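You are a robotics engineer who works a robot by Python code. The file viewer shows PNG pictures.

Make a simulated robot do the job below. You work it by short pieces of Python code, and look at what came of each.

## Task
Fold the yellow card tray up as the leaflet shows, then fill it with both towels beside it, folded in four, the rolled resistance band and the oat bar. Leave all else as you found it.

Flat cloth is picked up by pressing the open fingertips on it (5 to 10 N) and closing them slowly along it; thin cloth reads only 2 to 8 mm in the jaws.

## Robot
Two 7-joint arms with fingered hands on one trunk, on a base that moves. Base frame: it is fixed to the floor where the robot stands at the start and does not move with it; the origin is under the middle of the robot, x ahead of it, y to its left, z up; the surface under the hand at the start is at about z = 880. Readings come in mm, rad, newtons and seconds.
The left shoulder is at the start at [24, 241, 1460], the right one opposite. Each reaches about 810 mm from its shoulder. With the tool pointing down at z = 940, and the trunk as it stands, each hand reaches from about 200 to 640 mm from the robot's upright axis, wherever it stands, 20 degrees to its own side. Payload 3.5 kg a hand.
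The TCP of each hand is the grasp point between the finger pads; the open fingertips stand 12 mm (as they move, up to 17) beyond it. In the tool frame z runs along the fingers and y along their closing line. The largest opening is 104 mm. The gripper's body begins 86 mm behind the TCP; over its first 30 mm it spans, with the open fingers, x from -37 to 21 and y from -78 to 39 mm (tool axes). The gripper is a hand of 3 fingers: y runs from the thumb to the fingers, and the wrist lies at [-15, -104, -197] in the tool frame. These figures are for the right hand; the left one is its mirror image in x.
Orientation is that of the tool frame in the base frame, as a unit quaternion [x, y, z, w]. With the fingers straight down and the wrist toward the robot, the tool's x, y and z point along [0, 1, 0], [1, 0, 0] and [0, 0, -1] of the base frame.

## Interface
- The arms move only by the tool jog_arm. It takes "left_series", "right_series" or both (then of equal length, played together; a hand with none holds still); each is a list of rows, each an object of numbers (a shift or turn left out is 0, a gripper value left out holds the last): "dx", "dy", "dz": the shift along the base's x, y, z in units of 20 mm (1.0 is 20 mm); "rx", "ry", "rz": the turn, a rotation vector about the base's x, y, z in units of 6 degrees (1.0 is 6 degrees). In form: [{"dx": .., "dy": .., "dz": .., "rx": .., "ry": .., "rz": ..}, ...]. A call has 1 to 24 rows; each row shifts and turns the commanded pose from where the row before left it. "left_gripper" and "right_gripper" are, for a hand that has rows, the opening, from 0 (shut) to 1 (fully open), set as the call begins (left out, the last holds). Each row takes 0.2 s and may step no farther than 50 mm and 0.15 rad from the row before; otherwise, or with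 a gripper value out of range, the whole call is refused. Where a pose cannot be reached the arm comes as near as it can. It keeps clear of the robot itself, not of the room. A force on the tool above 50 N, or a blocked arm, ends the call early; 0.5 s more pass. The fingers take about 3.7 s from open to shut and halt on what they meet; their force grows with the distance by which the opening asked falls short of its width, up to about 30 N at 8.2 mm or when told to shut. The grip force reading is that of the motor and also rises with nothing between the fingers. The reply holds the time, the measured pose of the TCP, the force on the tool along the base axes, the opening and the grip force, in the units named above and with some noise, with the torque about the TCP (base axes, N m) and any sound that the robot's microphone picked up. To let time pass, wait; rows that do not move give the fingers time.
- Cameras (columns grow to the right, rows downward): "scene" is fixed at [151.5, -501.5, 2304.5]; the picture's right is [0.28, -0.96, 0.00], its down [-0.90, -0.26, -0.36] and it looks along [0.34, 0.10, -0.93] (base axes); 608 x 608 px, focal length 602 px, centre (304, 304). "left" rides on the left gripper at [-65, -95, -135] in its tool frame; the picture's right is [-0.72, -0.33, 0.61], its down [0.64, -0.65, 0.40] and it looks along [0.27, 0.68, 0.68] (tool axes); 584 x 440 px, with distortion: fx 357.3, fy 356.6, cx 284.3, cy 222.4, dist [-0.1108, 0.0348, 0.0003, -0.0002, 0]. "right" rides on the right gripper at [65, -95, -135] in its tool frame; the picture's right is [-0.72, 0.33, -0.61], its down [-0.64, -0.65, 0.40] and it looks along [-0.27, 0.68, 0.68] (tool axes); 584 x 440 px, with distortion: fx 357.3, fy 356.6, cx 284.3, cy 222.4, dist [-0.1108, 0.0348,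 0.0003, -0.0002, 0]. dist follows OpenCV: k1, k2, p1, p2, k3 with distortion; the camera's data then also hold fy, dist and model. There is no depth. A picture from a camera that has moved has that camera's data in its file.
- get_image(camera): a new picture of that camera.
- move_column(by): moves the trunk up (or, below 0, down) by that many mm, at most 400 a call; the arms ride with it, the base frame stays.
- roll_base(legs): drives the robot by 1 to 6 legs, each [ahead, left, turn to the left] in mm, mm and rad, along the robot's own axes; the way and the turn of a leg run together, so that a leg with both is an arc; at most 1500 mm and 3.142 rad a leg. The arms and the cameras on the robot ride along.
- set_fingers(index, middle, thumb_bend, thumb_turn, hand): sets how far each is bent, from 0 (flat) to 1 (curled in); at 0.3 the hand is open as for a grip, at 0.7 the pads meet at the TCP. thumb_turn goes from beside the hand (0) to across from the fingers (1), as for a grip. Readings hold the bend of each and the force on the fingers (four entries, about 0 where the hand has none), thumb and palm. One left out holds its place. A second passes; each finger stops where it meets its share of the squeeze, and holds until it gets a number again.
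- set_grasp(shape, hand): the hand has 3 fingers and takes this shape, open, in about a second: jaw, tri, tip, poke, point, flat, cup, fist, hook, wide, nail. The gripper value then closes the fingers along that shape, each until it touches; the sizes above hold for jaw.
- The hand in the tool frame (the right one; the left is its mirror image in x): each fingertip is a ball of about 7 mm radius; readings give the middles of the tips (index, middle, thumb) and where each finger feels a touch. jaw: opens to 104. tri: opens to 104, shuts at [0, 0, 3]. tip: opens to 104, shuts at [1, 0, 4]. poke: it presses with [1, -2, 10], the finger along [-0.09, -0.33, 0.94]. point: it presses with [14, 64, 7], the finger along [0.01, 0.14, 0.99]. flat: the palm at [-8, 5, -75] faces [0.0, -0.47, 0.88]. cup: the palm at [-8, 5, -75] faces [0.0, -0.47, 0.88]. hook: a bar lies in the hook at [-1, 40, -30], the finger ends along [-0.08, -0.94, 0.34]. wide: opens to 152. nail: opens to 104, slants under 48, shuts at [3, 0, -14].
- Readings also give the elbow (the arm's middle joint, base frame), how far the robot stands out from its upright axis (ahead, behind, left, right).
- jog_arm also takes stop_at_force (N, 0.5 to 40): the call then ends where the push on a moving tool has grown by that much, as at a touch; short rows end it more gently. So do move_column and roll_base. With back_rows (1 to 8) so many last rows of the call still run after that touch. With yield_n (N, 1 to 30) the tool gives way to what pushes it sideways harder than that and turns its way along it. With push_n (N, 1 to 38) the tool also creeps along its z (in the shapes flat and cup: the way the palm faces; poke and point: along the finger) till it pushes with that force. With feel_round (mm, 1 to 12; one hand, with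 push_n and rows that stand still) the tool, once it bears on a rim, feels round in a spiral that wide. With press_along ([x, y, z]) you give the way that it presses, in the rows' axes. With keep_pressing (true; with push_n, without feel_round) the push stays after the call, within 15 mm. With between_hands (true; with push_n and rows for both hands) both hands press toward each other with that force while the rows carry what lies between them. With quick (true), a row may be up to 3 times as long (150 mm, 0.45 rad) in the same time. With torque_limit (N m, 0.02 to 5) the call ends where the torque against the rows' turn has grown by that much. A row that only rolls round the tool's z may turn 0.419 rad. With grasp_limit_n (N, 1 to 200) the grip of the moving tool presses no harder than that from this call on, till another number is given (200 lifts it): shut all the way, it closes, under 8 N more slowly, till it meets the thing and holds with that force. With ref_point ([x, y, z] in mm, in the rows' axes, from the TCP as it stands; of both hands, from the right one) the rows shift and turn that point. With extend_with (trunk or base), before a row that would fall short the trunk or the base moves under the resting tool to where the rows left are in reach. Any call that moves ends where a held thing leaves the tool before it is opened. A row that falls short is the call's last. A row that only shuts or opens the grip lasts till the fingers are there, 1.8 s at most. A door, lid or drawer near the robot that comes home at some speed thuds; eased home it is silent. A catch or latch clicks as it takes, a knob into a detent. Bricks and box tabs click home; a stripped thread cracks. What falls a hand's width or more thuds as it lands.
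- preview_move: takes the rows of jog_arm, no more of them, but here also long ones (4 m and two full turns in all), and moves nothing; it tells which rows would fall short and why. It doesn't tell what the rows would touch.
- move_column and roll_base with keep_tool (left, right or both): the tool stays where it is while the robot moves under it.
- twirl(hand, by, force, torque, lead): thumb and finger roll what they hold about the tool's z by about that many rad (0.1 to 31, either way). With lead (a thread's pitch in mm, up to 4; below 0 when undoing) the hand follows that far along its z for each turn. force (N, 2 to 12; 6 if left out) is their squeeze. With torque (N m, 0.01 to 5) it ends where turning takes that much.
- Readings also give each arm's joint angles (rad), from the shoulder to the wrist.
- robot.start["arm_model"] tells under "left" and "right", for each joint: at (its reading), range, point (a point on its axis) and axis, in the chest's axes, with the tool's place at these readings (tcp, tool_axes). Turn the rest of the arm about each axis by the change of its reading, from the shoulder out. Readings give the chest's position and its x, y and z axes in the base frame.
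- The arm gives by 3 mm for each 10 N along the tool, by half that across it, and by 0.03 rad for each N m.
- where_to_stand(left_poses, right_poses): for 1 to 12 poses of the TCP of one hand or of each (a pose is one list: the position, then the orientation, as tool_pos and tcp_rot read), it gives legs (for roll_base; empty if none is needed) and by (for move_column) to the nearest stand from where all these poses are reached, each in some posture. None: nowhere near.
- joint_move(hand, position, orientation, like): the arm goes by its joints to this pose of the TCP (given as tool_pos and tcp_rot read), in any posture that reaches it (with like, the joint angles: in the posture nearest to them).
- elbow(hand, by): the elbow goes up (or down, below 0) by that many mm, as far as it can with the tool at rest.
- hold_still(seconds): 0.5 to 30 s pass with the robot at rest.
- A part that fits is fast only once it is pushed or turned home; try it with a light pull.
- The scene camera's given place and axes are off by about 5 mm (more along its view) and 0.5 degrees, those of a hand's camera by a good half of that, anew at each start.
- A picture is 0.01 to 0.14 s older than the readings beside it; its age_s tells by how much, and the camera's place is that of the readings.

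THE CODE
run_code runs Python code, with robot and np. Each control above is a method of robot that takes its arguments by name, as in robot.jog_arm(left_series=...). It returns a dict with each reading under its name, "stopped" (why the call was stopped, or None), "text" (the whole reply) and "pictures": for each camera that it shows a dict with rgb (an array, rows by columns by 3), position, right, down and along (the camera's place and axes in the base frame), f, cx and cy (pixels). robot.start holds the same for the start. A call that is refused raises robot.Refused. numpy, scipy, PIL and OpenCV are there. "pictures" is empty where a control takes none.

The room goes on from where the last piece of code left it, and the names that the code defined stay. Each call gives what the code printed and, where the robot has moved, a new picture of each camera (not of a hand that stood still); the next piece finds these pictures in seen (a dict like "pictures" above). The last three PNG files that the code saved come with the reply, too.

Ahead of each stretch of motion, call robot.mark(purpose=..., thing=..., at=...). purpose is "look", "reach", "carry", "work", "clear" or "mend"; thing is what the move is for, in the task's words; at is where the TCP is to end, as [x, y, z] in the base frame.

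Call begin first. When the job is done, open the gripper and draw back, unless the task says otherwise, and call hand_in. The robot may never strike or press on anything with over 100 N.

Request:
begin()

```text
The code runs in /workdir/runs/start0.
clock: 0.0
left_tool_pos: [406.3, 52.3, 1205.1]
left_tcp_rot: [0.706, 0.708, -0.001, -0.001]
left_ft_force: [0.0, 0.0, 0.0]
left_ft_torque: [0.0, 0.0, 0.0]
left_finger_gap: 103.6
left_grip_force: 0.0
left_shape: jaw
left_bend: [0.3, 0.3, 0.3, 0.97]
left_finger forces: [0.0, 0.0, 0.0, 0.0, 0.0, 0.0]
left_fingertips: [[-5.8, 57.8, 3.6], [11.6, 58.7, 4.2], [-0.7, -58.9, 1.7]]
left_joint angles: [1.267, 0.449, -1.459, 2.126, 0.665, -1.716, 1.557]
left_elbow: [295.0, 346.0, 1375.0]
right_tool_pos: [406.3, -358.5, 1024.1]
right_tcp_rot: [0.707, 0.707, 0.0, 0.0]
right_ft_force: [0.0, 0.0, 0.0]
right_ft_torque: [0.0, 0.0, 0.0]
right_finger_gap: 103.6
right_grip_force: 0.1
right_shape: jaw
right_bend: [0.3, 0.3, 0.3, 0.97]
right_finger forces: [0.0, 0.0, 0.0, 0.0, 0.0, 0.0]
right_fingertips: [[6.4, 57.6, 3.0], [-10.8, 59.4, 3.9], [0.0, -59.0, 1.6]]
right_joint angles: [-0.098, 0.483, 0.07, 1.874, 0.443, -1.121, 0.089]
right_elbow: [24.0, -382.0, 1193.0]
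trunk travel left (down, up): [-555.0, 199.0]
robot x, y, heading: [2.7, 2.7, -0.0]
stands out: [480.0, 240.0, 400.0, 440.0]
chest position: [4.0, -0.0, 1460.7]
chest axes: [[0.9999, 0.0, -0.0111], [0.0, 1.0, 0.0], [0.0111, 0.0, 0.9999]]
at 0 s; pictures: scene, right, left
```

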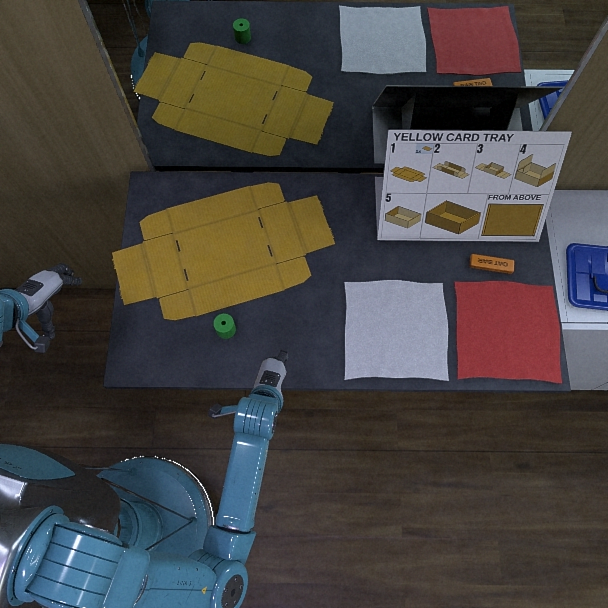

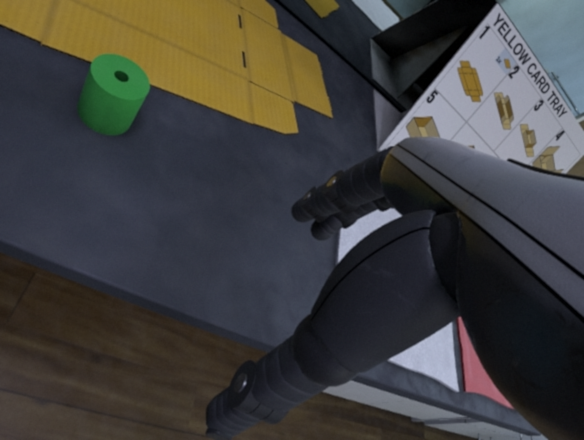

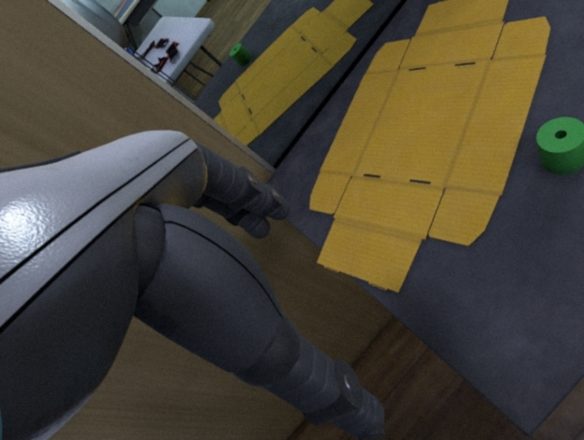

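```python
from PIL import Image
import cv2
P=robot.start['pictures']
for k,v in P.items(): print(k,{a:(b if a!='rgb' else b.shape) for a,b in v.items()})
print(robot.start.keys())
print(robot.start['arm_model'])
def crop(img,box,s,name):
    im=Image.fromarray(img).crop(box); im=im.resize((im.width*s,im.height*s),Image.BICUBIC); im.save(name)
sc=P['scene']['rgb']
crop(sc,(370,120,580,250),6,'leaf.png')
crop(sc,(100,170,350,350),5,'blank.png')
crop(P['left']['rgb'],(290,0,584,310),4,'l.png')
```

```text
scene {'position': array([ 151.5, -501.5, 2304.5]), 'right': array([ 0.2755, -0.9613,  0.    ]), 'down': array([-0.8984, -0.2575, -0.3557]), 'along': array([ 0.3419,  0.098 , -0.9346]), 'f': 602.5, 'cx': 304.0, 'cy': 304.0, 'age_s': 0.049, 'rgb': (608, 608, 3)}
right {'position': array([ 311.7, -293.1, 1159.3]), 'right': array([ 0.3269, -0.7181,  0.6145]), 'down': array([-0.6522, -0.6419, -0.4032]), 'along': array([ 0.6839, -0.2691, -0.6782]), 'f': 357.3, 'cx': 284.3, 'cy': 222.4, 'fy': 356.6, 'dist': array([-0.1108,  0.0348,  0.0003, -0.0002,  0.    ]), 'model': 'radial', 'age_s': 0.027, 'rgb': (440, 584, 3)}
left {'position': array([ 311. ,  -12.2, 1341. ]), 'right': array([-0.3258, -0.72  , -0.6128]), 'down': array([-0.655 ,  0.6394, -0.403 ]), 'along': array([ 0.6819,  0.2701, -0.6797]), 'f': 357.3, 'cx': 284.3, 'cy': 222.4, 'fy': 356.6, 'dist': array([-0.1108,  0.0348,  0.0003, -0.0002,  0.    ]), 'model': 'radial', 'age_s': 0.041, 'rgb': (440, 584, 3)}
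dict_keys(['stopped', 'text', 'clock', 'left_tool_pos', 'left_tcp_rot', 'left_ft_force', 'left_ft_torque', 'left_finger_gap', 'left_grip_force', 'left_shape', 'left_bend', 'left_finger forces', 'left_fingertips', 'left_joint angles', 'left_elbow', 'right_tool_pos', 'right_tcp_rot', 'right_ft_force', 'right_ft_torque', 'right_finger_gap', 'right_grip_force', 'right_shape', 'right_bend', 'right_finger forces', 'right_fingertips', 'right_joint angles', 'right_elbow', 'trunk travel left (down, up)', 'robot x, y, heading', 'stands out', 'chest position', 'chest axes', 'pictures', 'arm_model'])
{'left': {'at': [1.26693, 0.44872, -1.45944, 2.12599, 0.66445, -1.71566, 1.55666], 'range': [[-1.15192, 2.96706], [-0.40143, 2.56563], [-2.56563, 2.56563], [0.03491, 2.51327], [-2.86234, 2.86234], [-2.00713, 2.00713], [-3.00197, 3.00197]], 'point': [[20.0, 173.5, 0.0], [20.0, 240.5, 0.0], [97.8, 279.8, -24.4], [292.1, 345.6, -82.0], [313.1, 254.5, -78.0], [298.8, 67.2, -54.8], [332.3, 67.2, -98.4]], 'axis': [[0.0, -1.0, 0.0], [0.2992, 0.0, 0.9542], [-0.8597, -0.4338, 0.2696], [-0.2514, -0.1, -0.9627], [0.0754, 0.9896, -0.1225], [-0.7929, -0.015, -0.6091], [-0.6092, -0.0013, 0.793]], 'slides': [False, False, False, False, False, False, False], 'tcp': [405.1, 52.3, -251.1], 'tool_axes': [[-0.0015, 1.0, 0.0004], [1.0, 0.0015, 0.0092], [0.0092, 0.0005, -1.0]]}, 'right': {'at': [-0.09756, 0.48346, 0.07016, 1.87518, 0.44244, -1.11998, 0.08866], 'range': [[-1.15192, 2.96706], [-0.40143, 2.56563], [-2.56563, 2.56563], [0.03491, 2.51327], [-2.86234, 2.86234], [-2.00713, 2.00713], [-3.00197, 3.00197]], 'point': [[20.0, -173.5, 0.0], [20.0, -240.5, 0.0], [12.2, -282.6, -79.7], [22.6, -382.5, -267.6], [115.8, -388.6, -274.3], [300.5, -373.5, -236.0], [334.1, -373.5, -279.6]], 'axis': [[0.0, -1.0, 0.0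], [-0.9952, 0.0, 0.0974], [-0.0862, -0.4648, -0.8812], [-0.0246, -0.8833, 0.4682], [0.976, 0.0801, 0.2023], [0.0704, -0.996, 0.0549], [0.6106, -0.0005, -0.7919]], 'slides': [False, False, False, False, False, False, False], 'tcp': [407.2, -358.5, -432.1], 'tool_axes': [[-0.0002, 1.0, -0.0008], [0.9999, 0.0002, 0.0111], [0.0111, -0.0008, -0.9999]]}}
at 0 s; pictures: leaf.png, blank.png, l.png
```

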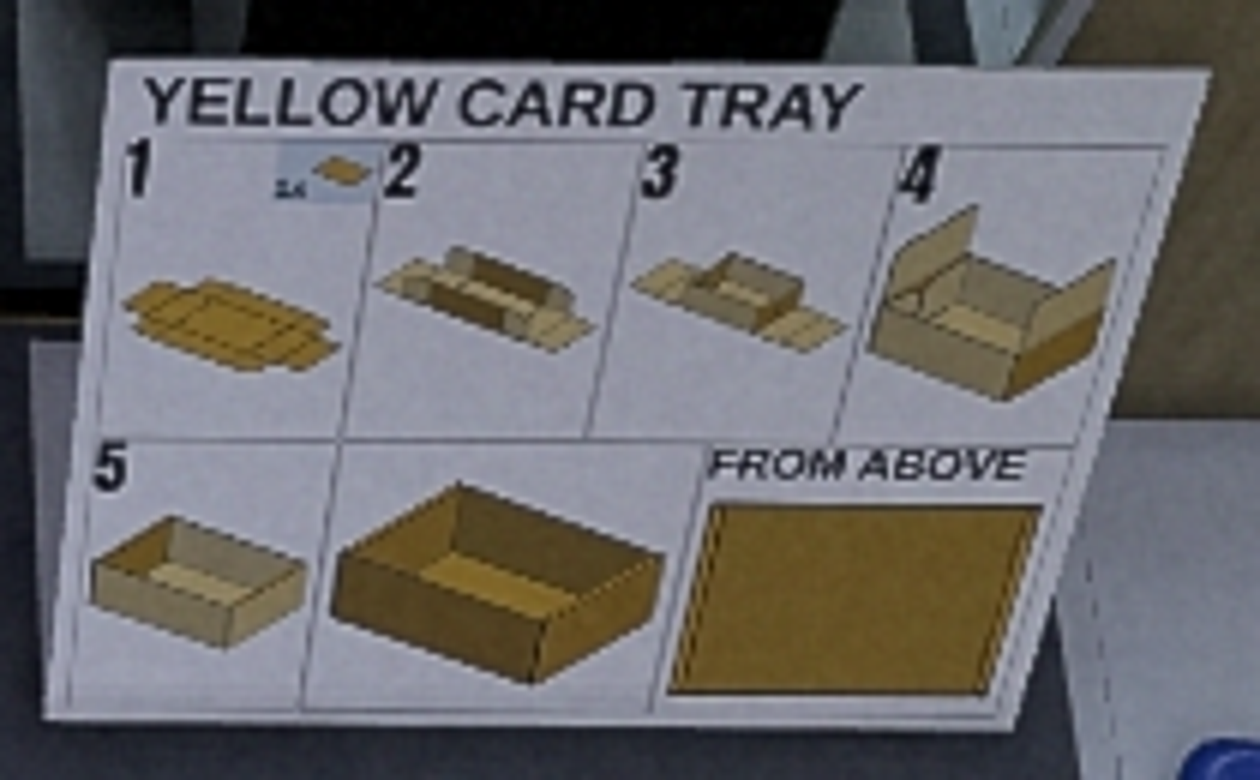

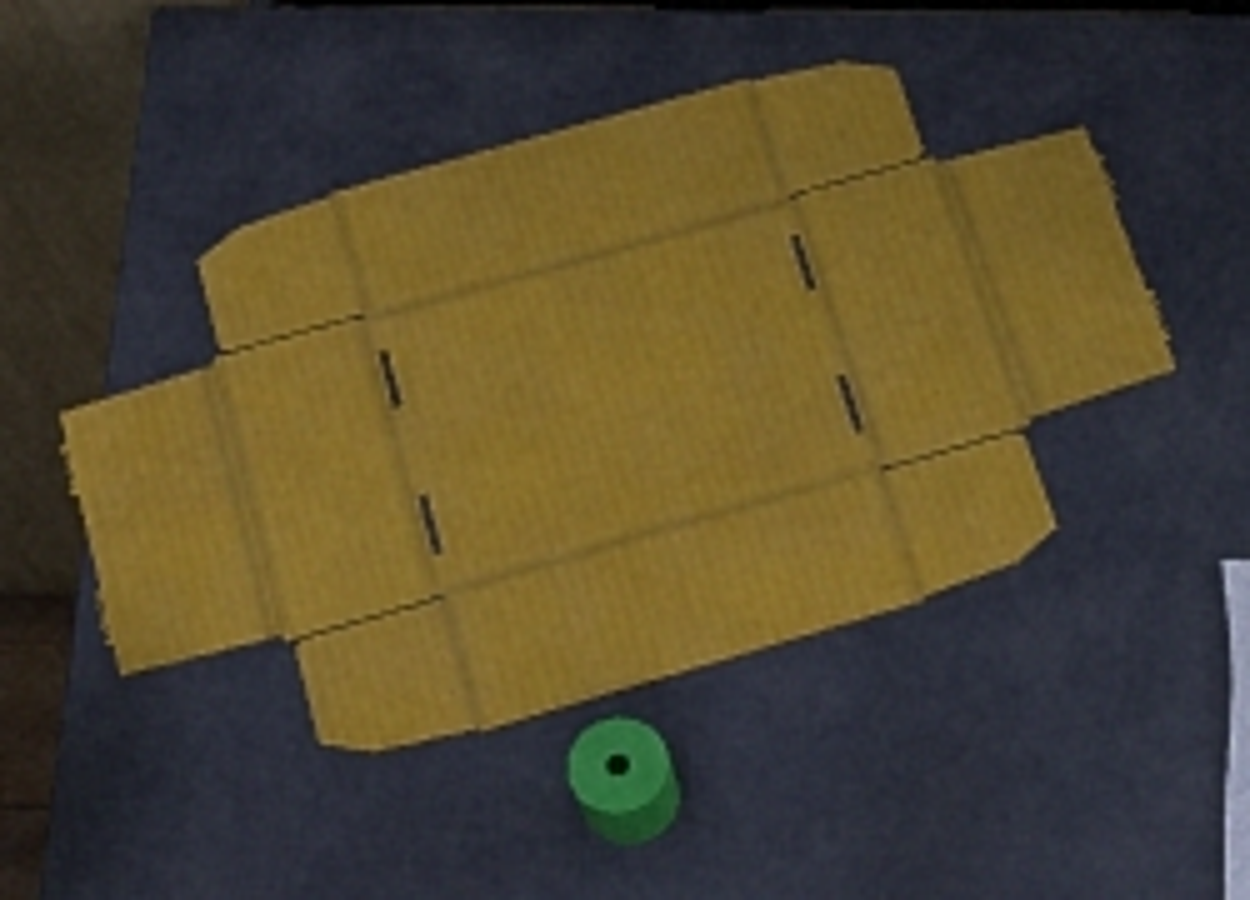

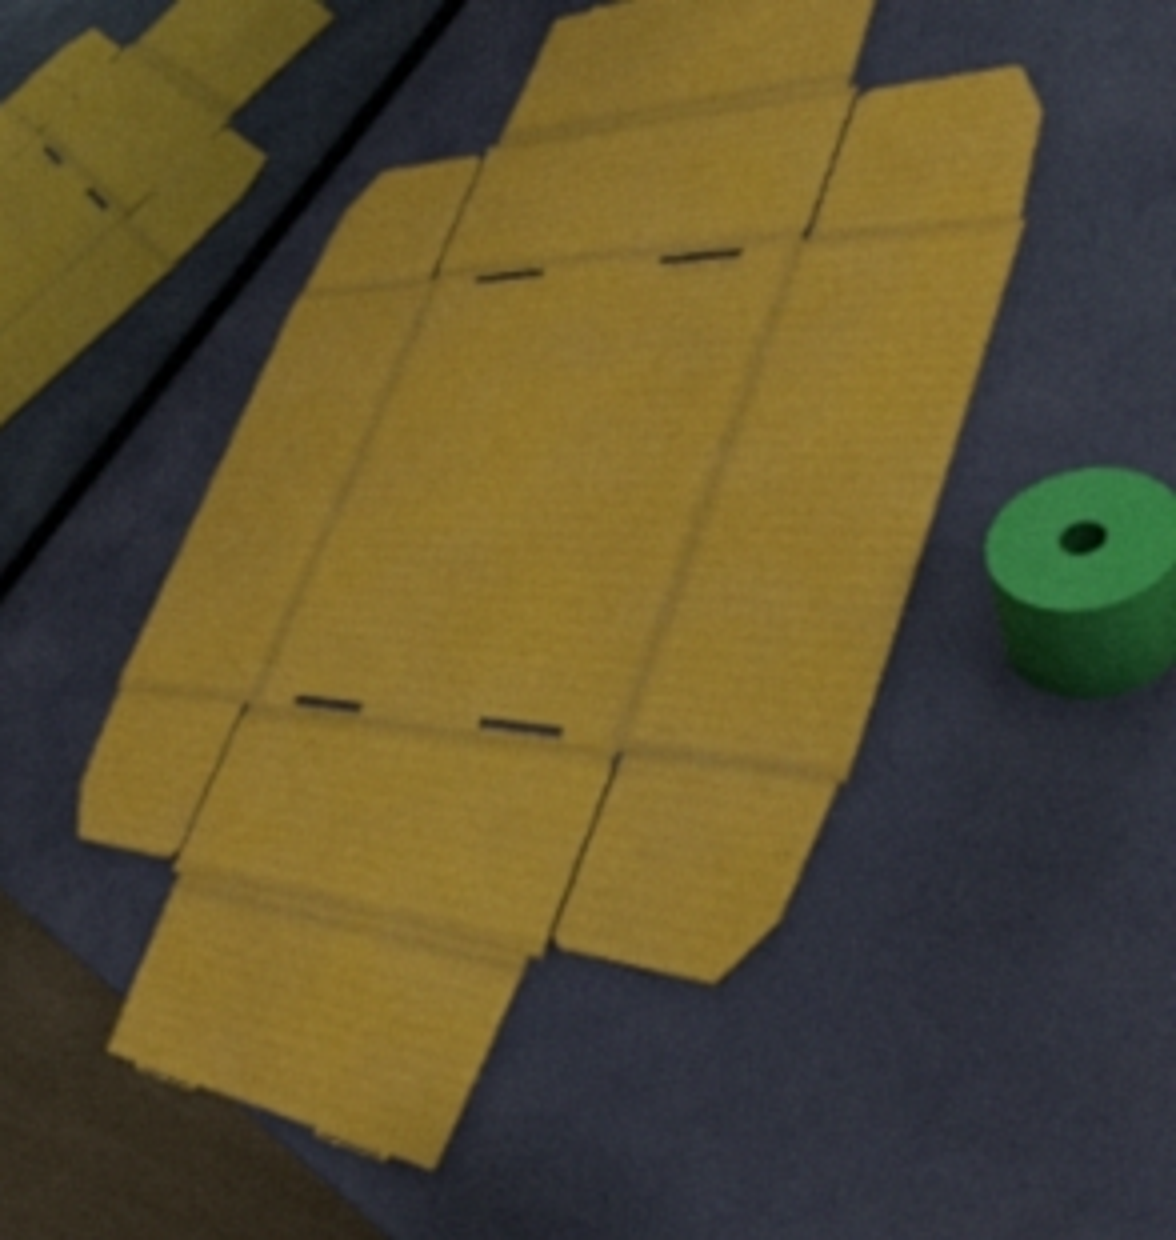

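```python
from scipy.spatial.transform import Rotation as Rot
from scipy.optimize import least_squares
np.set_printoptions(precision=1,suppress=True,linewidth=160)
def KD(c):
    K=np.array([[c['f'],0,c['cx']],[0,c.get('fy',c['f']),c['cy']],[0,0,1.]]); D=np.array(c.get('dist',np.zeros(5)),float); return K,D
def ray(c,uv):
    K,D=KD(c); n=cv2.undistortPoints(np.array([[uv]],float),K,D)[0,0]
    d=np.array(c['right'])*n[0]+np.array(c['down'])*n[1]+np.array(c['along']); return np.array(c['position'],float),d/np.linalg.norm(d)
def onz(c,uv,z):
    o,d=ray(c,uv); return o+d*(z-o[2])/d[2]
def proj(c,p):
    K,D=KD(c); p=np.atleast_2d(np.array(p,float))-c['position']
    q=np.stack([p@c['right'],p@c['down'],p@c['along']],1)
    return cv2.projectPoints(q,np.zeros(3),np.zeros(3),K,D)[0][:,0]
def tri(*obs):
    A=np.zeros((3,3));b=np.zeros(3);rs=[]
    for c,uv in obs:
        o,d=ray(c,uv);M=np.eye(3)-np.outer(d,d);A+=M;b+=M@o;rs.append((M,o))
    p=np.linalg.solve(A,b);return p,np.array([np.linalg.norm(M@(p-o)) for M,o in rs])
S=lambda x,y:(100+x/5-0.5,170+y/5-0.5)
Lf=lambda x,y:(290+x/4-0.5,y/4-0.5)
pairs={'base LF':((364,316),(246,705)),'base LN':((443,597),(620,752)),'base RF':((790,198),(436,276)),'base RN':((882,468),(806,238)),
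'Lend F':((61,412),(108,1049)),'Lend N':((122,676),(436,1170)),'ear LF tip':((198,261),(79,836)),'ear LN tip':((320,743),(716,983)),
'ear RF':((896,70),(383,171)),'ear RN':((1056,527),(1021,66)),'wall LN':((480,730),(848,780)),'wall RN':((922,600),(1025,219)),'wall LF':((333,192),(120,686)),'wall RF':((752,80),(303,293)),'band top':((618,765),(1083,538)),'Rend F':((1085,128),(555,20))}
for k,(a,b) in pairs.items():
    p,r=tri((P['scene'],S(*a)),(P['left'],Lf(*b))); print(k,p,r,onz(P['scene'],S(*a),882),onz(P['left'],Lf(*b),882))
crop(P['right']['rgb'],(0,0,380,170),4,'r.png')
crop(sc,(320,230,608,400),5,'tow.png')
```

```text
base LF [764.2  28.9 876.9] [12. 12.] [769.9  38.2 882. ] [748.5  19.2 882. ]
base LN [616.4 -67.4 890.2] [12.3 12.3] [630.1 -56.8 882. ] [609.2 -74.3 882. ]
base RF [ 886.4 -168.7  886.8] [13.3 13.3] [ 899.8 -157.   882. ] [ 877.1 -177.1  882. ]
base RN [ 744.8 -260.3  891.1] [13.1 13.1] [ 760.9 -251.   882. ] [ 738.3 -269.1  882. ]
Lend F [677.2 169.9 858.3] [11.3 11.3] [673.5 170.7 882. ] [652.5 150.2 882. ]
Lend N [532.7  72.4 889. ] [12.3 12.3] [544.8  84.3 882. ] [524.7  65.9 882. ]
ear LF tip [776.7 128.8 868.9] [11.3 11.3] [776.4 134.7 882. ] [755.6 114.3 882. ]
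ear LN tip [521.4 -37.6 902.6] [12.3 12.3] [538.7 -24.6 882. ] [518.2 -43.4 882. ]
ear RF [ 979.1 -199.7  885.9] [12.6 12.6] [ 991.7 -188.7  882. ] [ 969.4 -207.7  882. ]
ear RN [ 736.5 -354.4  893.3] [12.8 12.8] [ 753.7 -346.8  882. ] [ 732. -365.  882.]
wall LN [ 550.  -110.1  899.4] [12.7 12.7] [567.3 -99.3 882. ] [ 545.7 -117.7  882. ]
wall RN [ 678.8 -300.1  894.2] [12.7 12.7] [ 695.8 -292.2  882. ] [ 674.2 -310.3  882. ]
wall LF [833.   71.8 872.6] [12.4 12.4] [835.5  80.4 882. ] [812.   59.4 882. ]
wall RF [ 953.8 -126.3  882.5] [13. 13.] [ 964.  -114.9  882. ] [ 939.5 -134.2  882. ]
band top [ 538.5 -191.2  945.6] [11.7 11.7] [ 568.7 -171.8  882. ] [ 560.6 -222.3  882. ]
Rend F [ 970.4 -307.6  888. ] [12.6 12.6] [ 985.1 -297.8  882. ] [ 963.  -315.9  882. ]
at 0 s; pictures: r.png, tow.png
```

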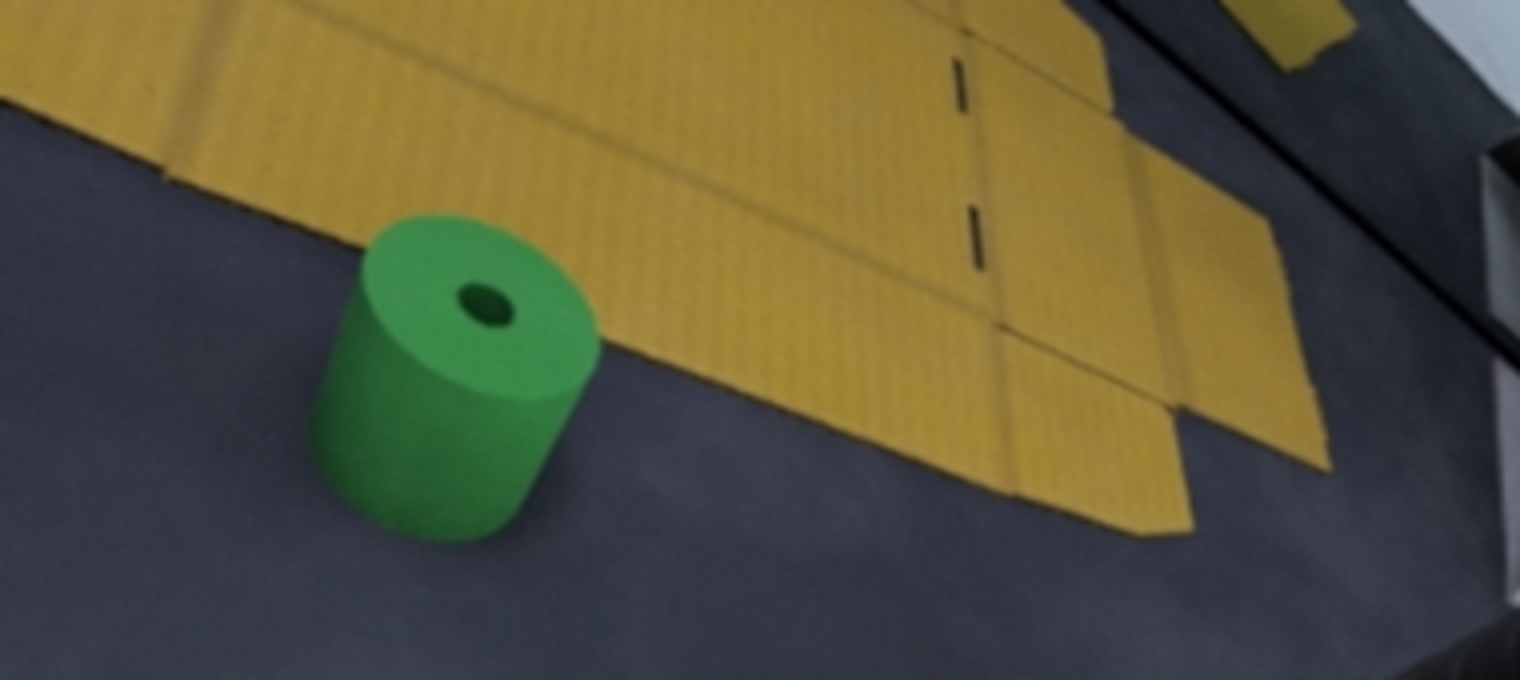

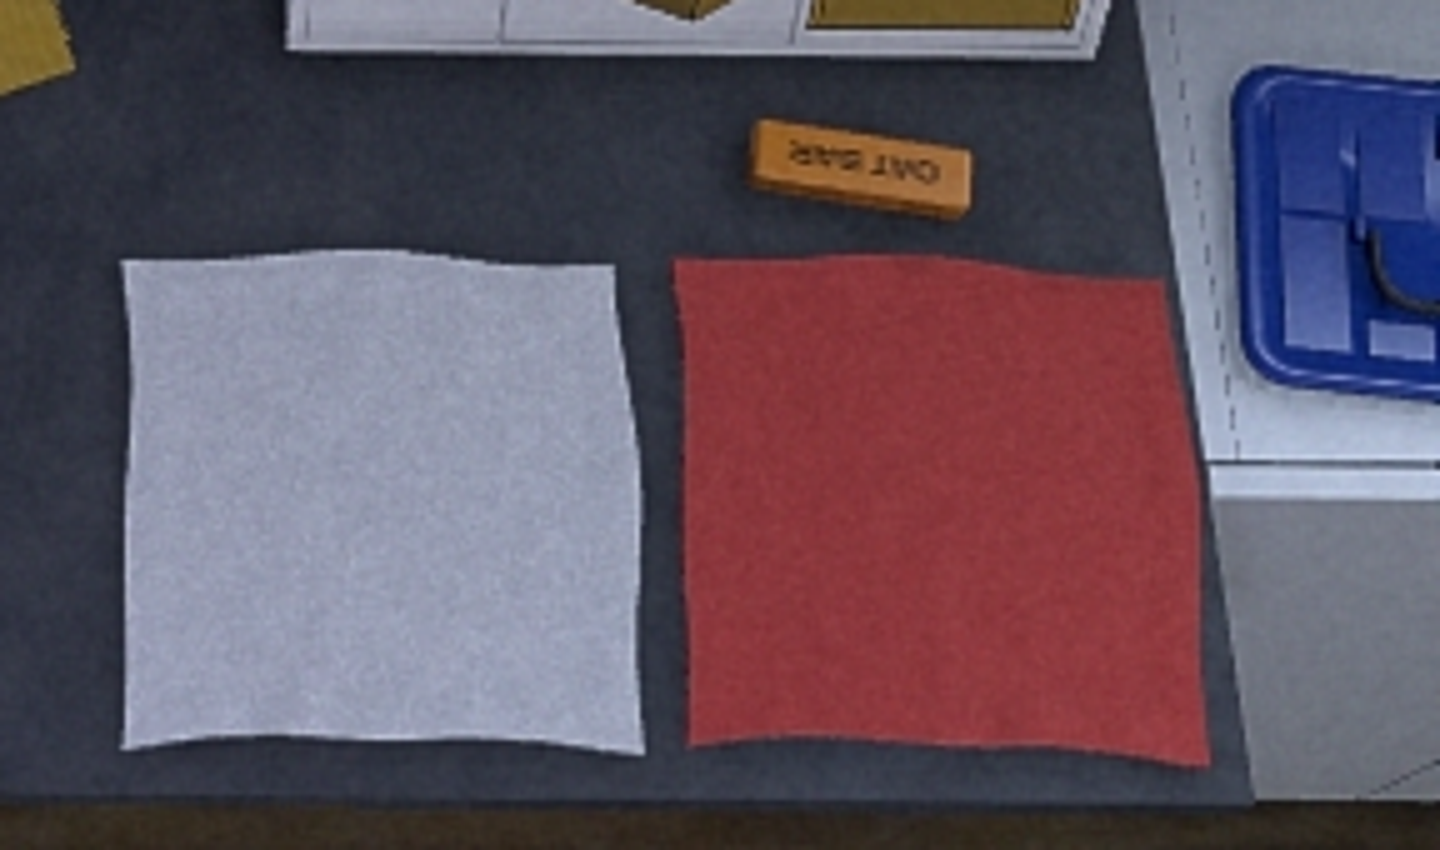

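```python
def avg(cam,n=8):
    cs=[robot.get_image(camera=cam)['pictures'][cam] for i in range(n)]
    c=dict(cs[-1]); c['rgb']=np.mean([x['rgb'].astype(float) for x in cs],0).round().astype(np.uint8)
    for k in ('position','right','down','along'): c[k]=np.mean([x[k] for x in cs],0)
    return c
A0={k:avg(k) for k in ('scene','left','right')}
def cropg(img,box,s,name,gam=0.7):
    im=(255*(img/255.)**gam).astype(np.uint8); crop(im,box,s,name)
cropg(A0['scene']['rgb'],(0,240,320,440),5,'a.png')
cropg(A0['left']['rgb'],(0,0,584,440),3,'b.png')
cropg(A0['right']['rgb'],(0,0,584,440),3,'c.png')
for uv in [(105,387),(570,390),(131,172),(376,175),(550,240)]: print(uv,onz(A0['scene'],uv,880))
print(proj(A0['scene'],[[0,0,0],[240,0,0],[0,-240,0]]))
```

```text
(105, 387) [335.6  48.9 880. ]
(570, 390) [  636.2 -1026.5   880. ]
(131, 172) [915.8 214.2 880. ]
(376, 175) [1092.7 -438.   880. ]
(550, 240) [1024.8 -925.8  880. ]
[[157.3 535.5]
 [180.5 468.9]
 [221.  555.6]]
at 0 s; pictures: a.png, b.png, c.png
```

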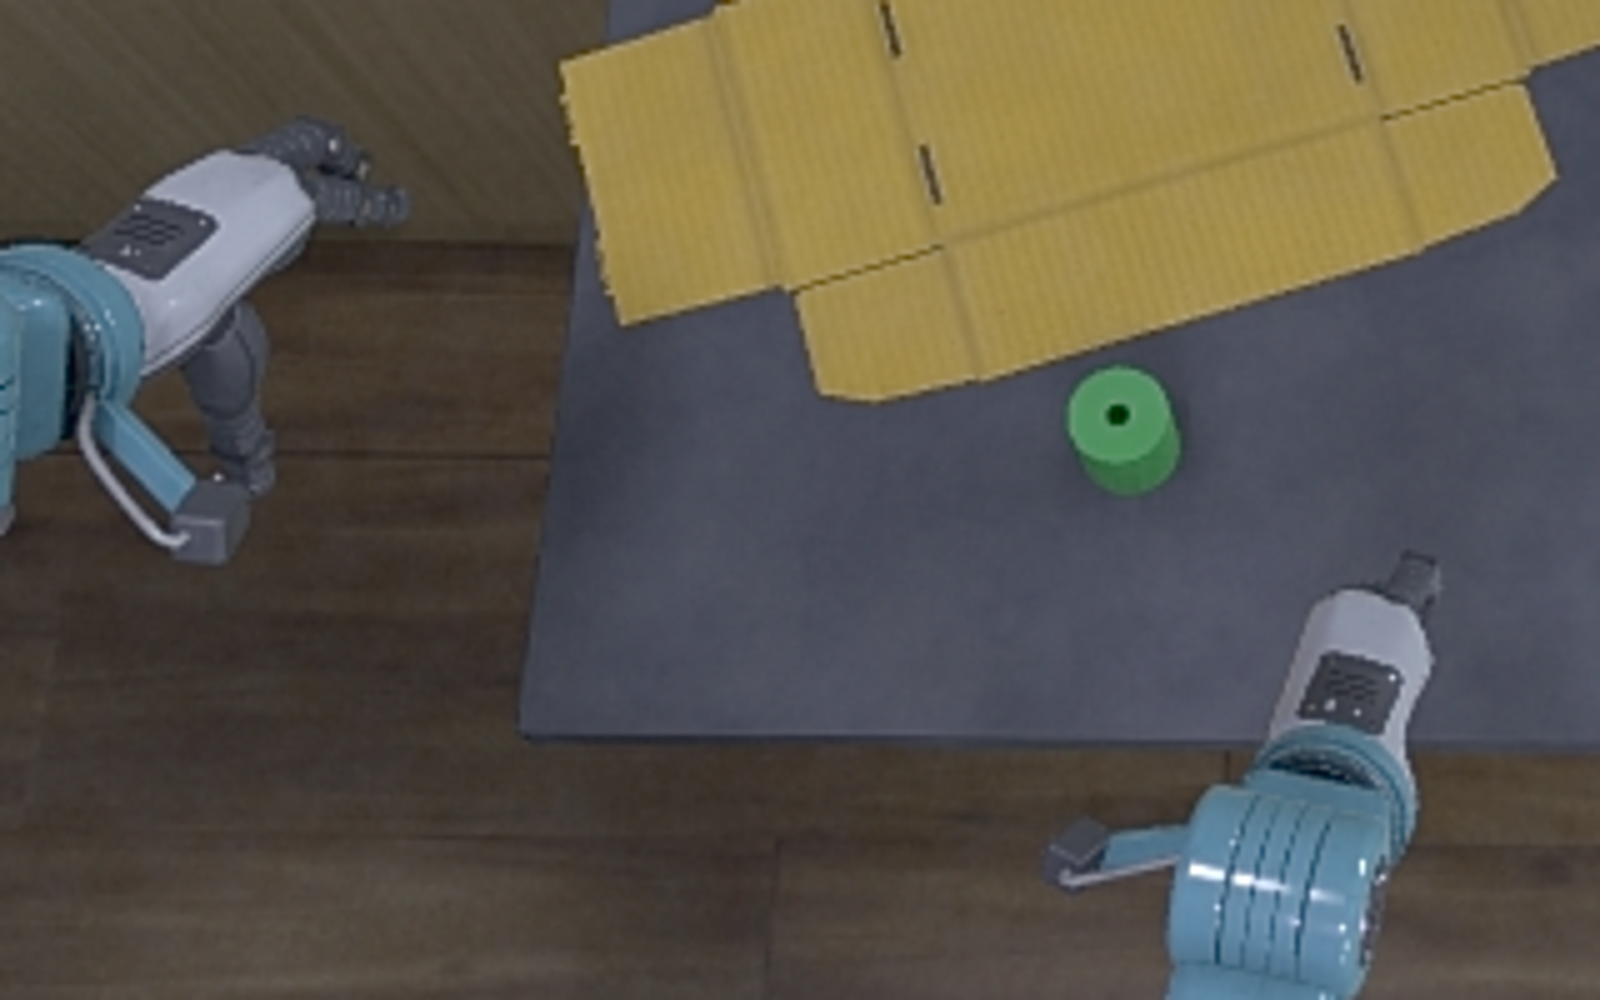

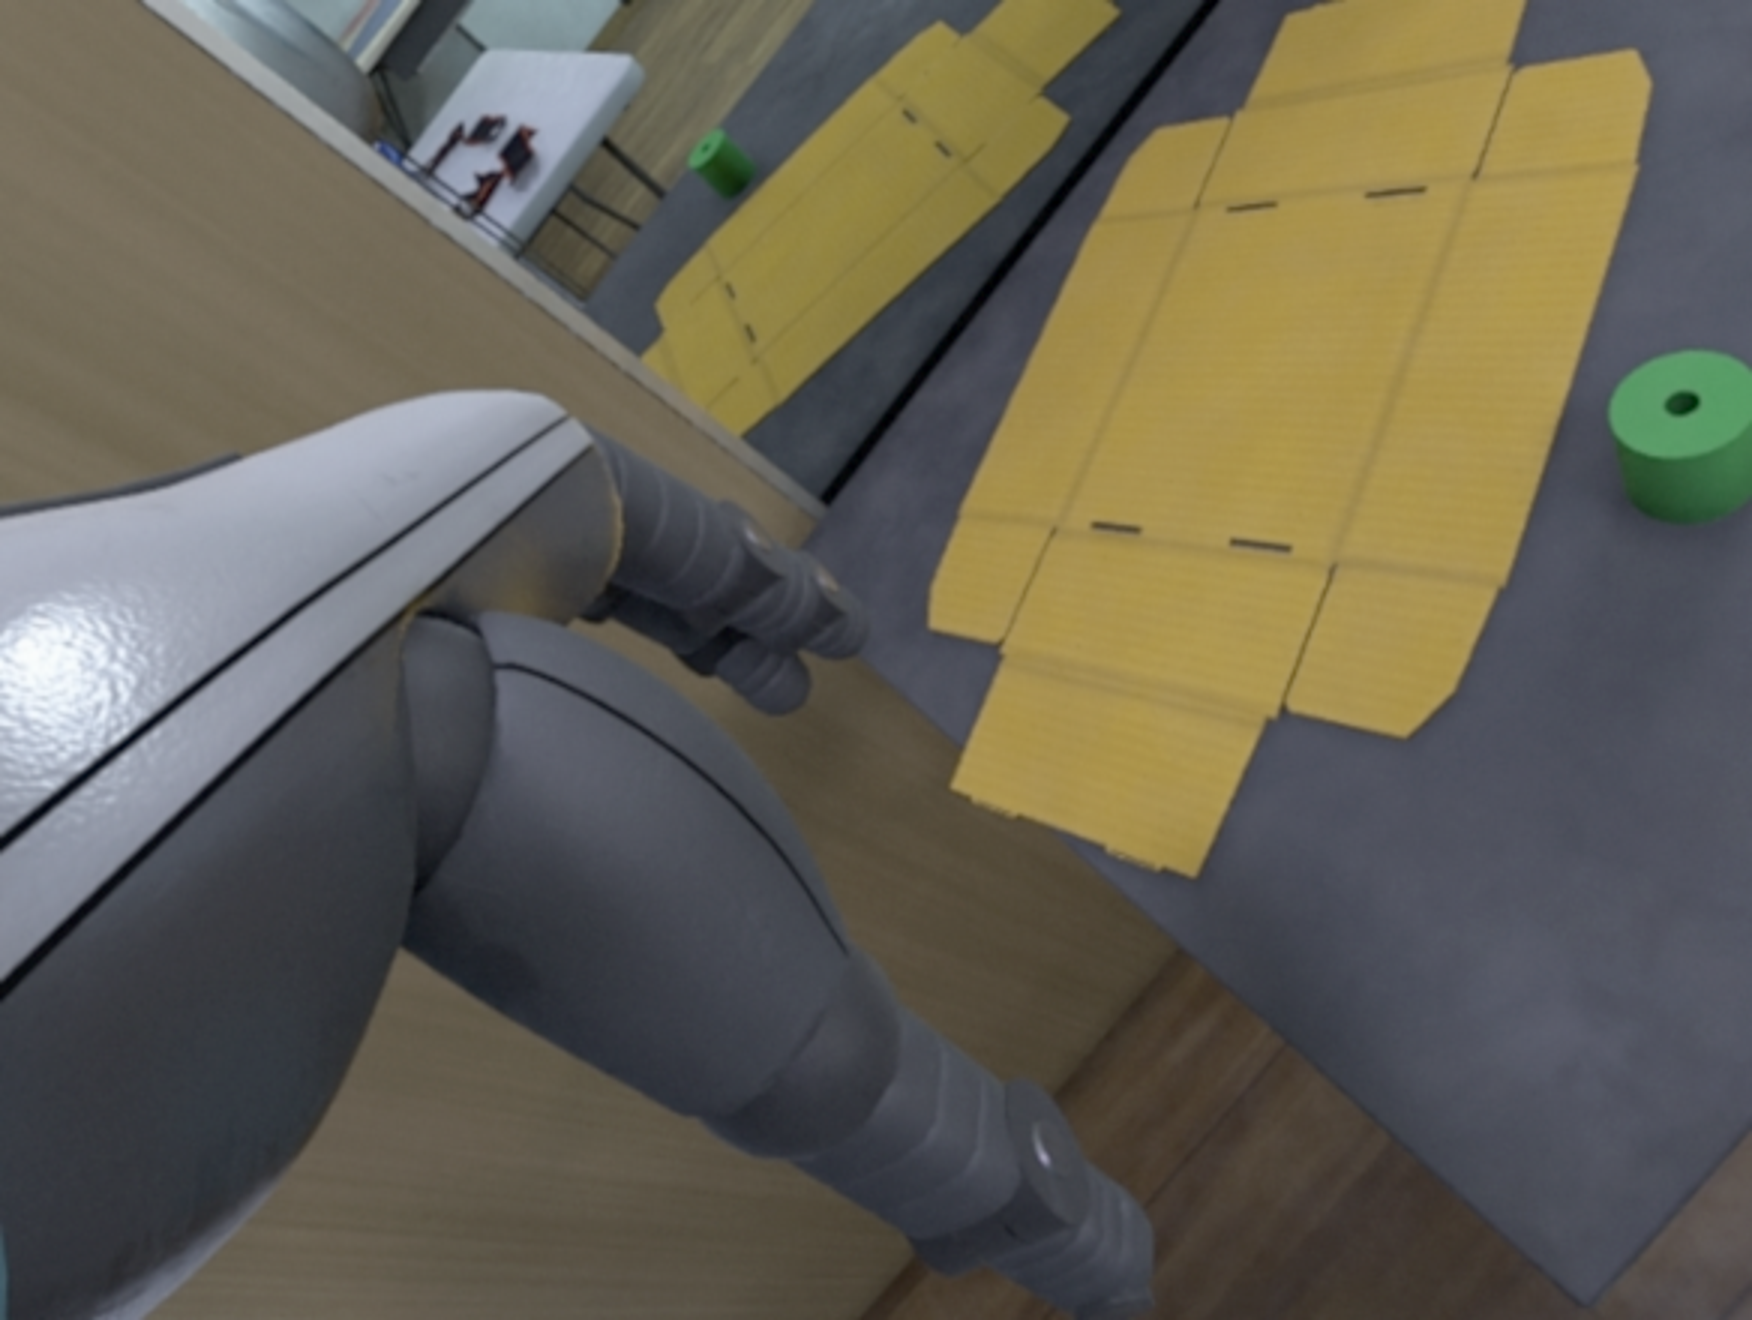

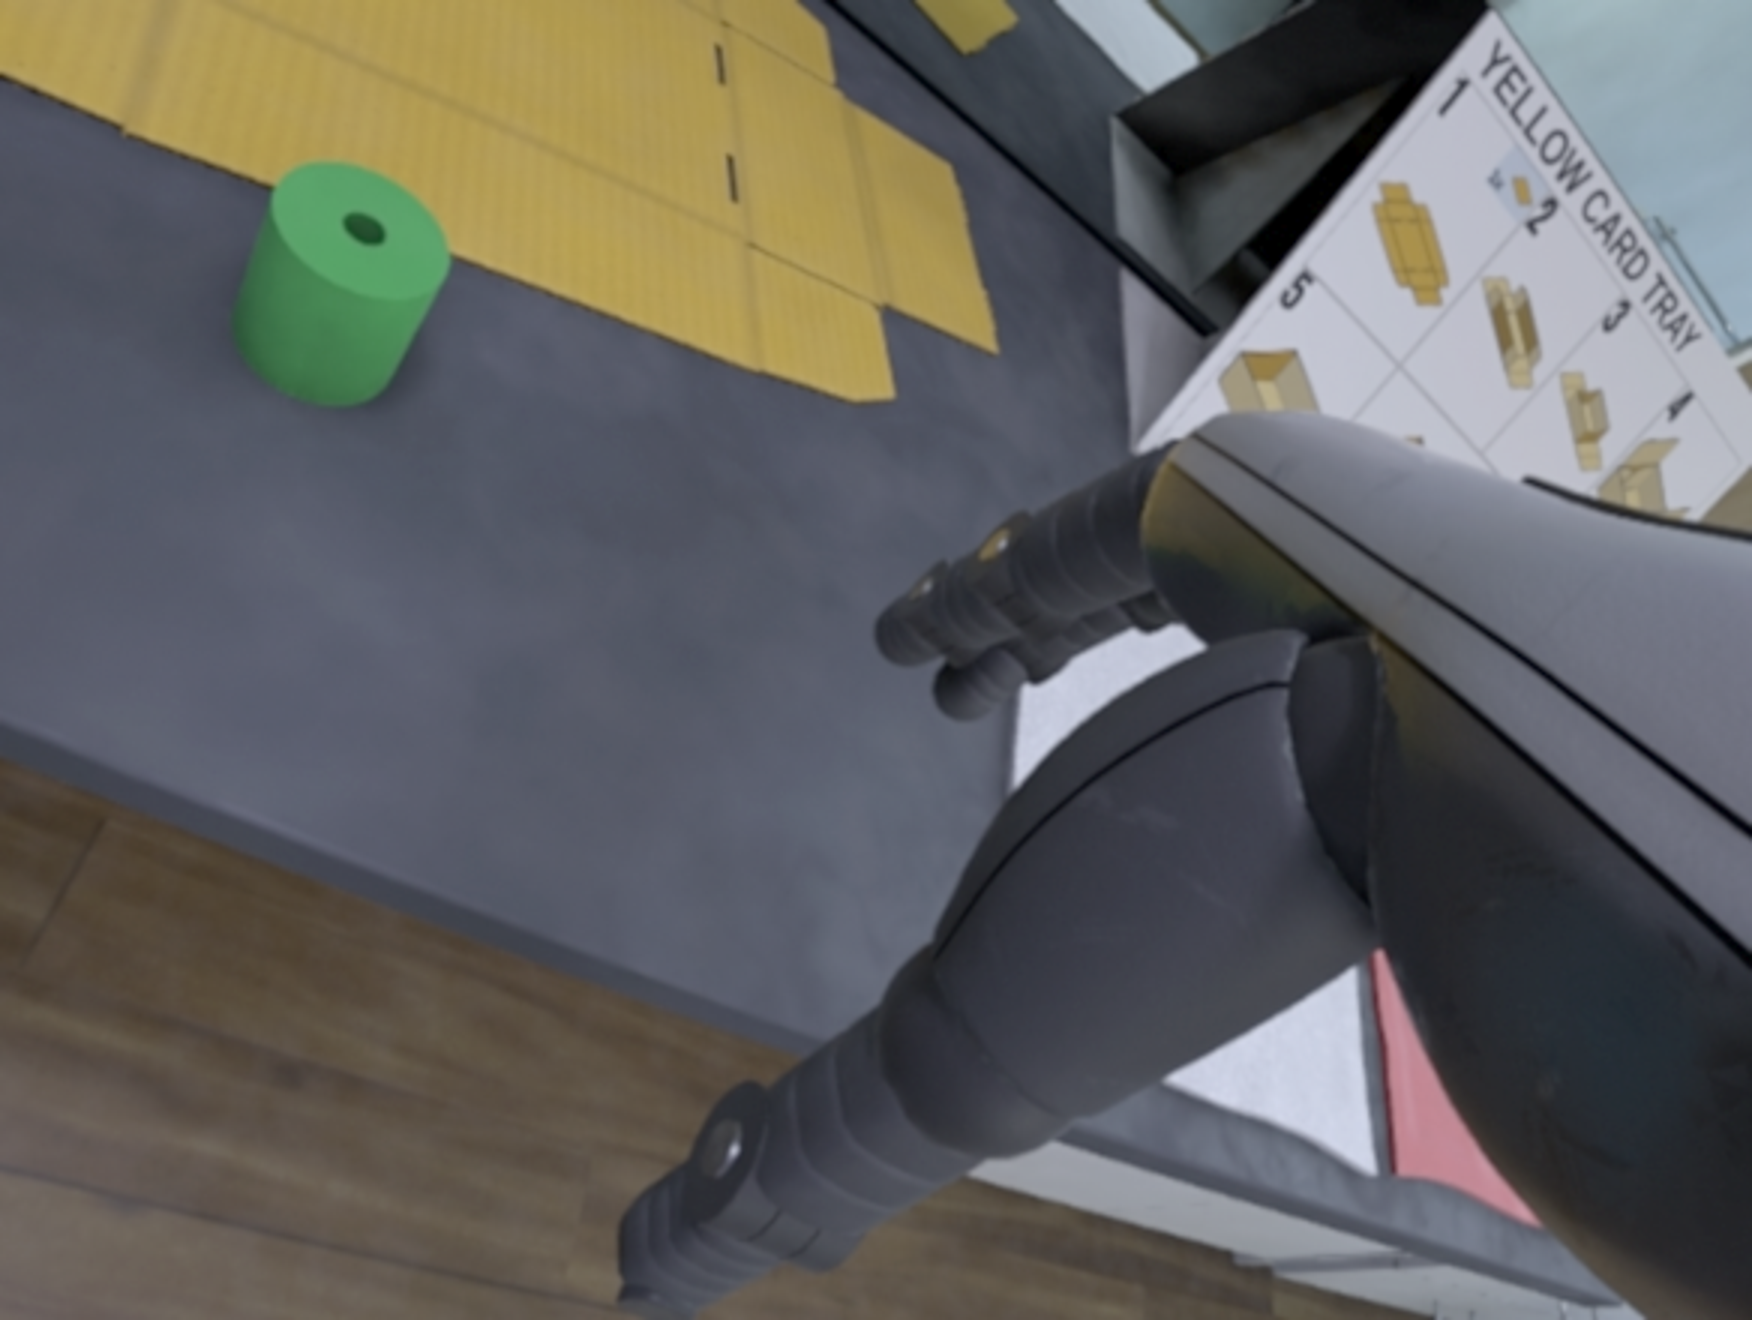

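```python
st=robot.start
def tips(r,h):
    R=Rot.from_quat(r[h+'_tcp_rot']).as_matrix(); return np.array(r[h+'_tool_pos'])+np.array(r[h+'_fingertips'])@R.T
for h in('left','right'):
    print(h,(proj(A0[h],tips(st,h))+.5)*3, (proj(A0['scene'],tips(st,h))+.5-[0,240])*5, (proj(A0['scene'],A0[h]['position'])+.5-[0,240])*5)
Rf=lambda x,y:(x/4-.5,y/4-.5)
T3=lambda x,y:(x/3-.5,y/3-.5)
S2=lambda x,y:(x/5-.5,240+y/5-.5)
obs={k:{'scene':S(*a),'left':Lf(*b)} for k,(a,b) in pairs.items()}
for k,v in {'wall LN':(165,178),'wall RN':(1015,495),'base RN':(1000,326),'base RF':(966,31),'ear RN':(1193,530),'Rend F':(1270,220),'band top':(486,304),'ear RF':(1100,38)}.items(): obs[k]['right']=Rf(*v)
obs['Rend N']={'scene':S(1175,369),'right':Rf(1331,470)}
obs['slotRN']={'scene':S(851,404),'right':Rf(977,238),'left':Lf(702,256)}
obs['slotRF']={'scene':S(803,262),'right':Rf(960,86),'left':Lf(510,275)}
obs['slotLN']={'scene':S(431,525),'left':Lf(521,726)}
obs['slotLF']={'scene':S(391,379),'left':Lf(329,703)}
obs['table FL']={'scene':S2(521,735),'left':T3(1585,1302)}
obs['leaf TL']={'scene':(370+108/6-.5,120+60/6-.5),'right':T3(1494,8)}
obs['leaf BL']={'scene':(370+43/6-.5,120+718/6-.5),'right':T3(1133,450)}
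def adj(c,x):
    c=dict(c); R=Rot.from_rotvec(x[3:6]).as_matrix()
    c['position']=np.array(c['position'])+x[:3]
    for k in('right','down','along'): c[k]=R@np.array(c[k])
    return c
names=list(obs); cams=['scene','left','right']
p0=np.array([tri(*[(A0[c],uv) for c,uv in obs[n].items()])[0] for n in names])
flat=[i for i,n in enumerate(names) if n.startswith(('base','slot'))]
def res(x):
    cs={c:adj(A0[c],x[6*i:6*i+6]) for i,c in enumerate(cams)}; pts=x[19:].reshape(-1,3); r=[]
    for n,p in zip(names,pts):
        for c,uv in obs[n].items(): r+=list((proj(cs[c],p)[0]-uv)/0.4)
    r+=list(x[0:3]/5)+list(x[3:6]/0.009)
    for i in(1,2): r+=list(x[6*i:6*i+3]/2.5)+list(x[6*i+3:6*i+6]/0.005)
    r+=list((pts[flat,2]-x[18])/0.2)+[(x[18]-882)/4]
    return np.array(r)
sol=least_squares(res,np.r_[np.zeros(18),882,p0.ravel()],x_scale='jac')
x=sol.x
for i,c in enumerate(cams): print(c,x[6*i:6*i+3],np.degrees(x[6*i+3:6*i+6]).round(2).tolist())
print(x[18],sol.cost)
PT=dict(zip(names,x[19:].reshape(-1,3)))
for n in names: print(n,PT[n])
```

```text
left [[ 821.1  637.1]
 [ 761.7  690.2]
 [1057.7 1221.2]] [[408.1 247.7]
 [368.8 235.1]
 [271.6 514.3]] [[241.7 543. ]]
right [[ 890.5  640.3]
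 [ 949.7  690.8]
 [ 658.4 1236.4]] [[1391.2  635.8]
 [1430.1  643. ]
 [1325.8  895.5]] [[1111.7  874.1]]
scene [-4.2 -2.1 -2.5] [-0.39, 0.47, -0.0]
left [2.3 1.7 1.4] [-0.02, 0.05, 0.21]
right [-1.3 -1.2 -1.9] [0.01, 0.17, -0.03]
884.9708551377934 11.271275679294371
base LF [748.3  21.9 885. ]
base LN [610.2 -71.6 885. ]
base RF [ 877.  -172.8  885. ]
base RN [ 739.9 -265.2  885. ]
Lend F [652.8 152.5 884.4]
Lend N [526.1  68.1 883.7]
ear LF tip [754.1 116.5 885.8]
ear LN tip [519.  -40.8 886.2]
ear RF [ 968.3 -202.8  884.6]
ear RN [ 732.5 -359.5  885.8]
wall LN [ 547.5 -114.9  884.5]
wall RN [ 675.2 -305.6  886.1]
wall LF [813.3  62.9 883.3]
wall RF [ 940.9 -130.2  883.4]
band top [ 536.  -196.9  933.5]
Rend F [ 962.4 -310.9  885.2]
Rend N [ 836.6 -394.3  885.1]
slotRN [ 770.1 -238.7  885. ]
slotRF [ 841.6 -190.6  885. ]
slotLN [646.3 -53.2 885. ]
slotLF [717.8  -5.  885. ]
table FL [320.7  39.5 874.4]
leaf TL [1021.7 -457.2 1146.6]
leaf BL [ 878.9 -498.6  883.4]
at 0 s; pictures: none, as the robot has not moved
```

```python
XS=x[:6].copy(); XH={'left':x[6:12].copy(),'right':x[12:18].copy()}
SC=lambda c: adj(c,XS)
Zh=np.array([0,0,1.])
class Fr:
    def __init__(s,o,hd):
        s.o=np.array(o,float); s.hd=hd; a=np.radians(hd); s.v=np.array([np.cos(a),np.sin(a),0]); s.u=np.array([np.sin(a),-np.cos(a),0]); s.M=np.stack([s.u,s.v,Zh],1)
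    def w(s,*p): 
        p=np.array(p[0] if len(p)==1 else p,float); return s.o+p@s.M.T
    def l(s,p): return (np.array(p,float)-s.o)@s.M
B=Fr([743.9,-121.9,882],33.8); TB=Fr([320.7,39.5,882],16)
for n in names: print(n,B.l(PT[n]),TB.l(PT[n]))
def Rtool(hd,pitch=0,roll=0):
    # hd: heading of tool y (deg); pitch>0: fingers point toward +y ; roll about y
    R0=np.array([[0,1,0],[1,0,0],[0,0,-1.]])
    return Rot.from_euler('z',hd,degrees=True).as_matrix()@R0@Rot.from_euler('x',-pitch,degrees=True).as_matrix()@Rot.from_euler('y',roll,degrees=True).as_matrix()
def pose(p,R): return [float(a) for a in p]+[float(a) for a in Rot.from_matrix(R).as_quat()]
h=B.hd
tests={'far':dict(right_poses=[pose(B.w(50,145,0),Rtool(h,-10))]),
'nearfar':dict(right_poses=[pose(B.w(50,145,0),Rtool(h,-10)),pose(B.w(50,-145,0),Rtool(h,10))],left_poses=[pose(B.w(-70,0,10),Rtool(h-70))]),
'ends':dict(right_poses=[pose(B.w(270,0,0),Rtool(h+90)),pose(B.w(110,0,30),Rtool(h+90))],left_poses=[pose(B.w(-270,0,0),Rtool(h-90)),pose(B.w(-110,0,30),Rtool(h-90))]),
'deep':dict(right_poses=[pose(TB.w(400,560,10),Rtool(16))]),
}
for k,t in tests.items():
    r=robot.where_to_stand(**t); print(k,r['text'])
```

```text
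base LF [-117.1   83.6    3. ] [134.8 406.2   3. ]
base LN [-116.2  -83.1    3. ] [186.6 247.7   3. ]
base RF [116.4  82.3   3. ] [357.5 476.3   3. ]
base RN [116.8 -83.1   3. ] [408.5 318.9   3. ]
Lend F [-278.7   76.9    2.4] [-17.  350.4   2.4]
Lend N [-279.   -75.3    1.7] [ 29.1 205.3   1.7]
ear LF tip [-192.4  141.1    3.8] [ 45.5 437.8   3.8]
ear LN tip [-192.5 -141.8    4.2] [131.9 168.5   4.2]
ear RF [192.1 141.5   2.6] [411.4 555.8   2.6]
ear RN [ 191.1 -141.6    3.8] [497.1 285.9   3.8]
wall LN [-115.1 -159.3    2.5] [210.9 175.4   2.5]
wall RN [ 114.4 -159.3    4.1] [429.4 245.6   4.1]
wall LF [-114.9  160.5    1.3] [113.3 480.    1.3]
wall RF [116.5 159.1   1.4] [334.1 549.4   1.4]
band top [ -53.3 -214.5   51.5] [286.6 141.8  51.5]
Rend F [278.6  76.4   3.2] [513.7 520.3   3.2]
Rend N [278.  -74.5   3.1] [559.2 376.3   3.1]
slotRN [111.6 -43.2   3. ] [391.3 355.3   3. ]
slotRF [111.5  43.    3. ] [364.8 437.3   3. ]
slotLN [-111.4  -42.9    3. ] [178.8 287.5   3. ]
slotLF [-111.6   43.4    3. ] [152.3 369.5   3. ]
table FL [-369.6 -261.9   -7.6] [-0.  -0.  -7.6]
leaf TL [433.2  44.4 264.6] [670.7 537.  264.6]
leaf BL [388.1 -97.4   1.4] [671.1 388.2   1.4]
far legs: [[375.0, 225.0, 0.0]]
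by: -200.0
nearfar legs: [[375.0, 225.0, 0.0], [0.0, 0.0, -0.262]]
by: -300.0
ends legs: [[300.0, -225.0, 0.0], [0.0, 0.0, 0.524]]
by: -200.0
deep legs: [[450.0, 225.0, 0.0]]
by: -200.0
at 0 s; pictures: scene
```

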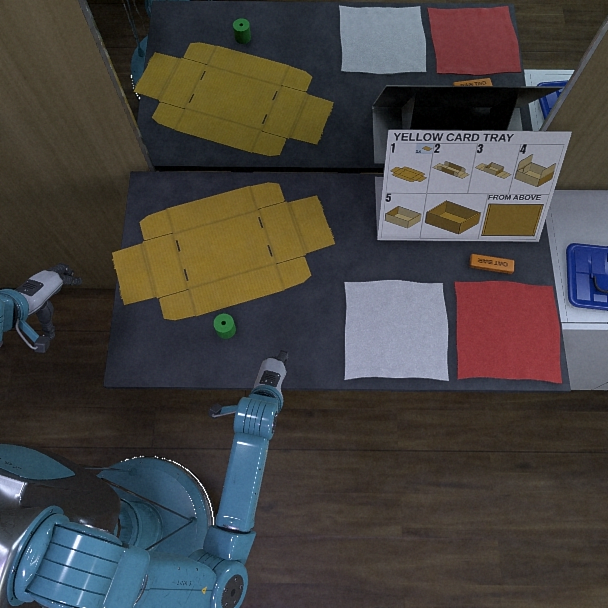

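```python
cropg(A0['scene']['rgb'],(0,330,330,608),4,'a.png',0.6)
cropg(A0['scene']['rgb'],(60,0,608,200),3,'b.png',0.6)
import inspect
print([a for a in dir(robot) if not a.startswith('_')])
```

```text
['Refused', 'start']
at 0 s; pictures: a.png, b.png
```

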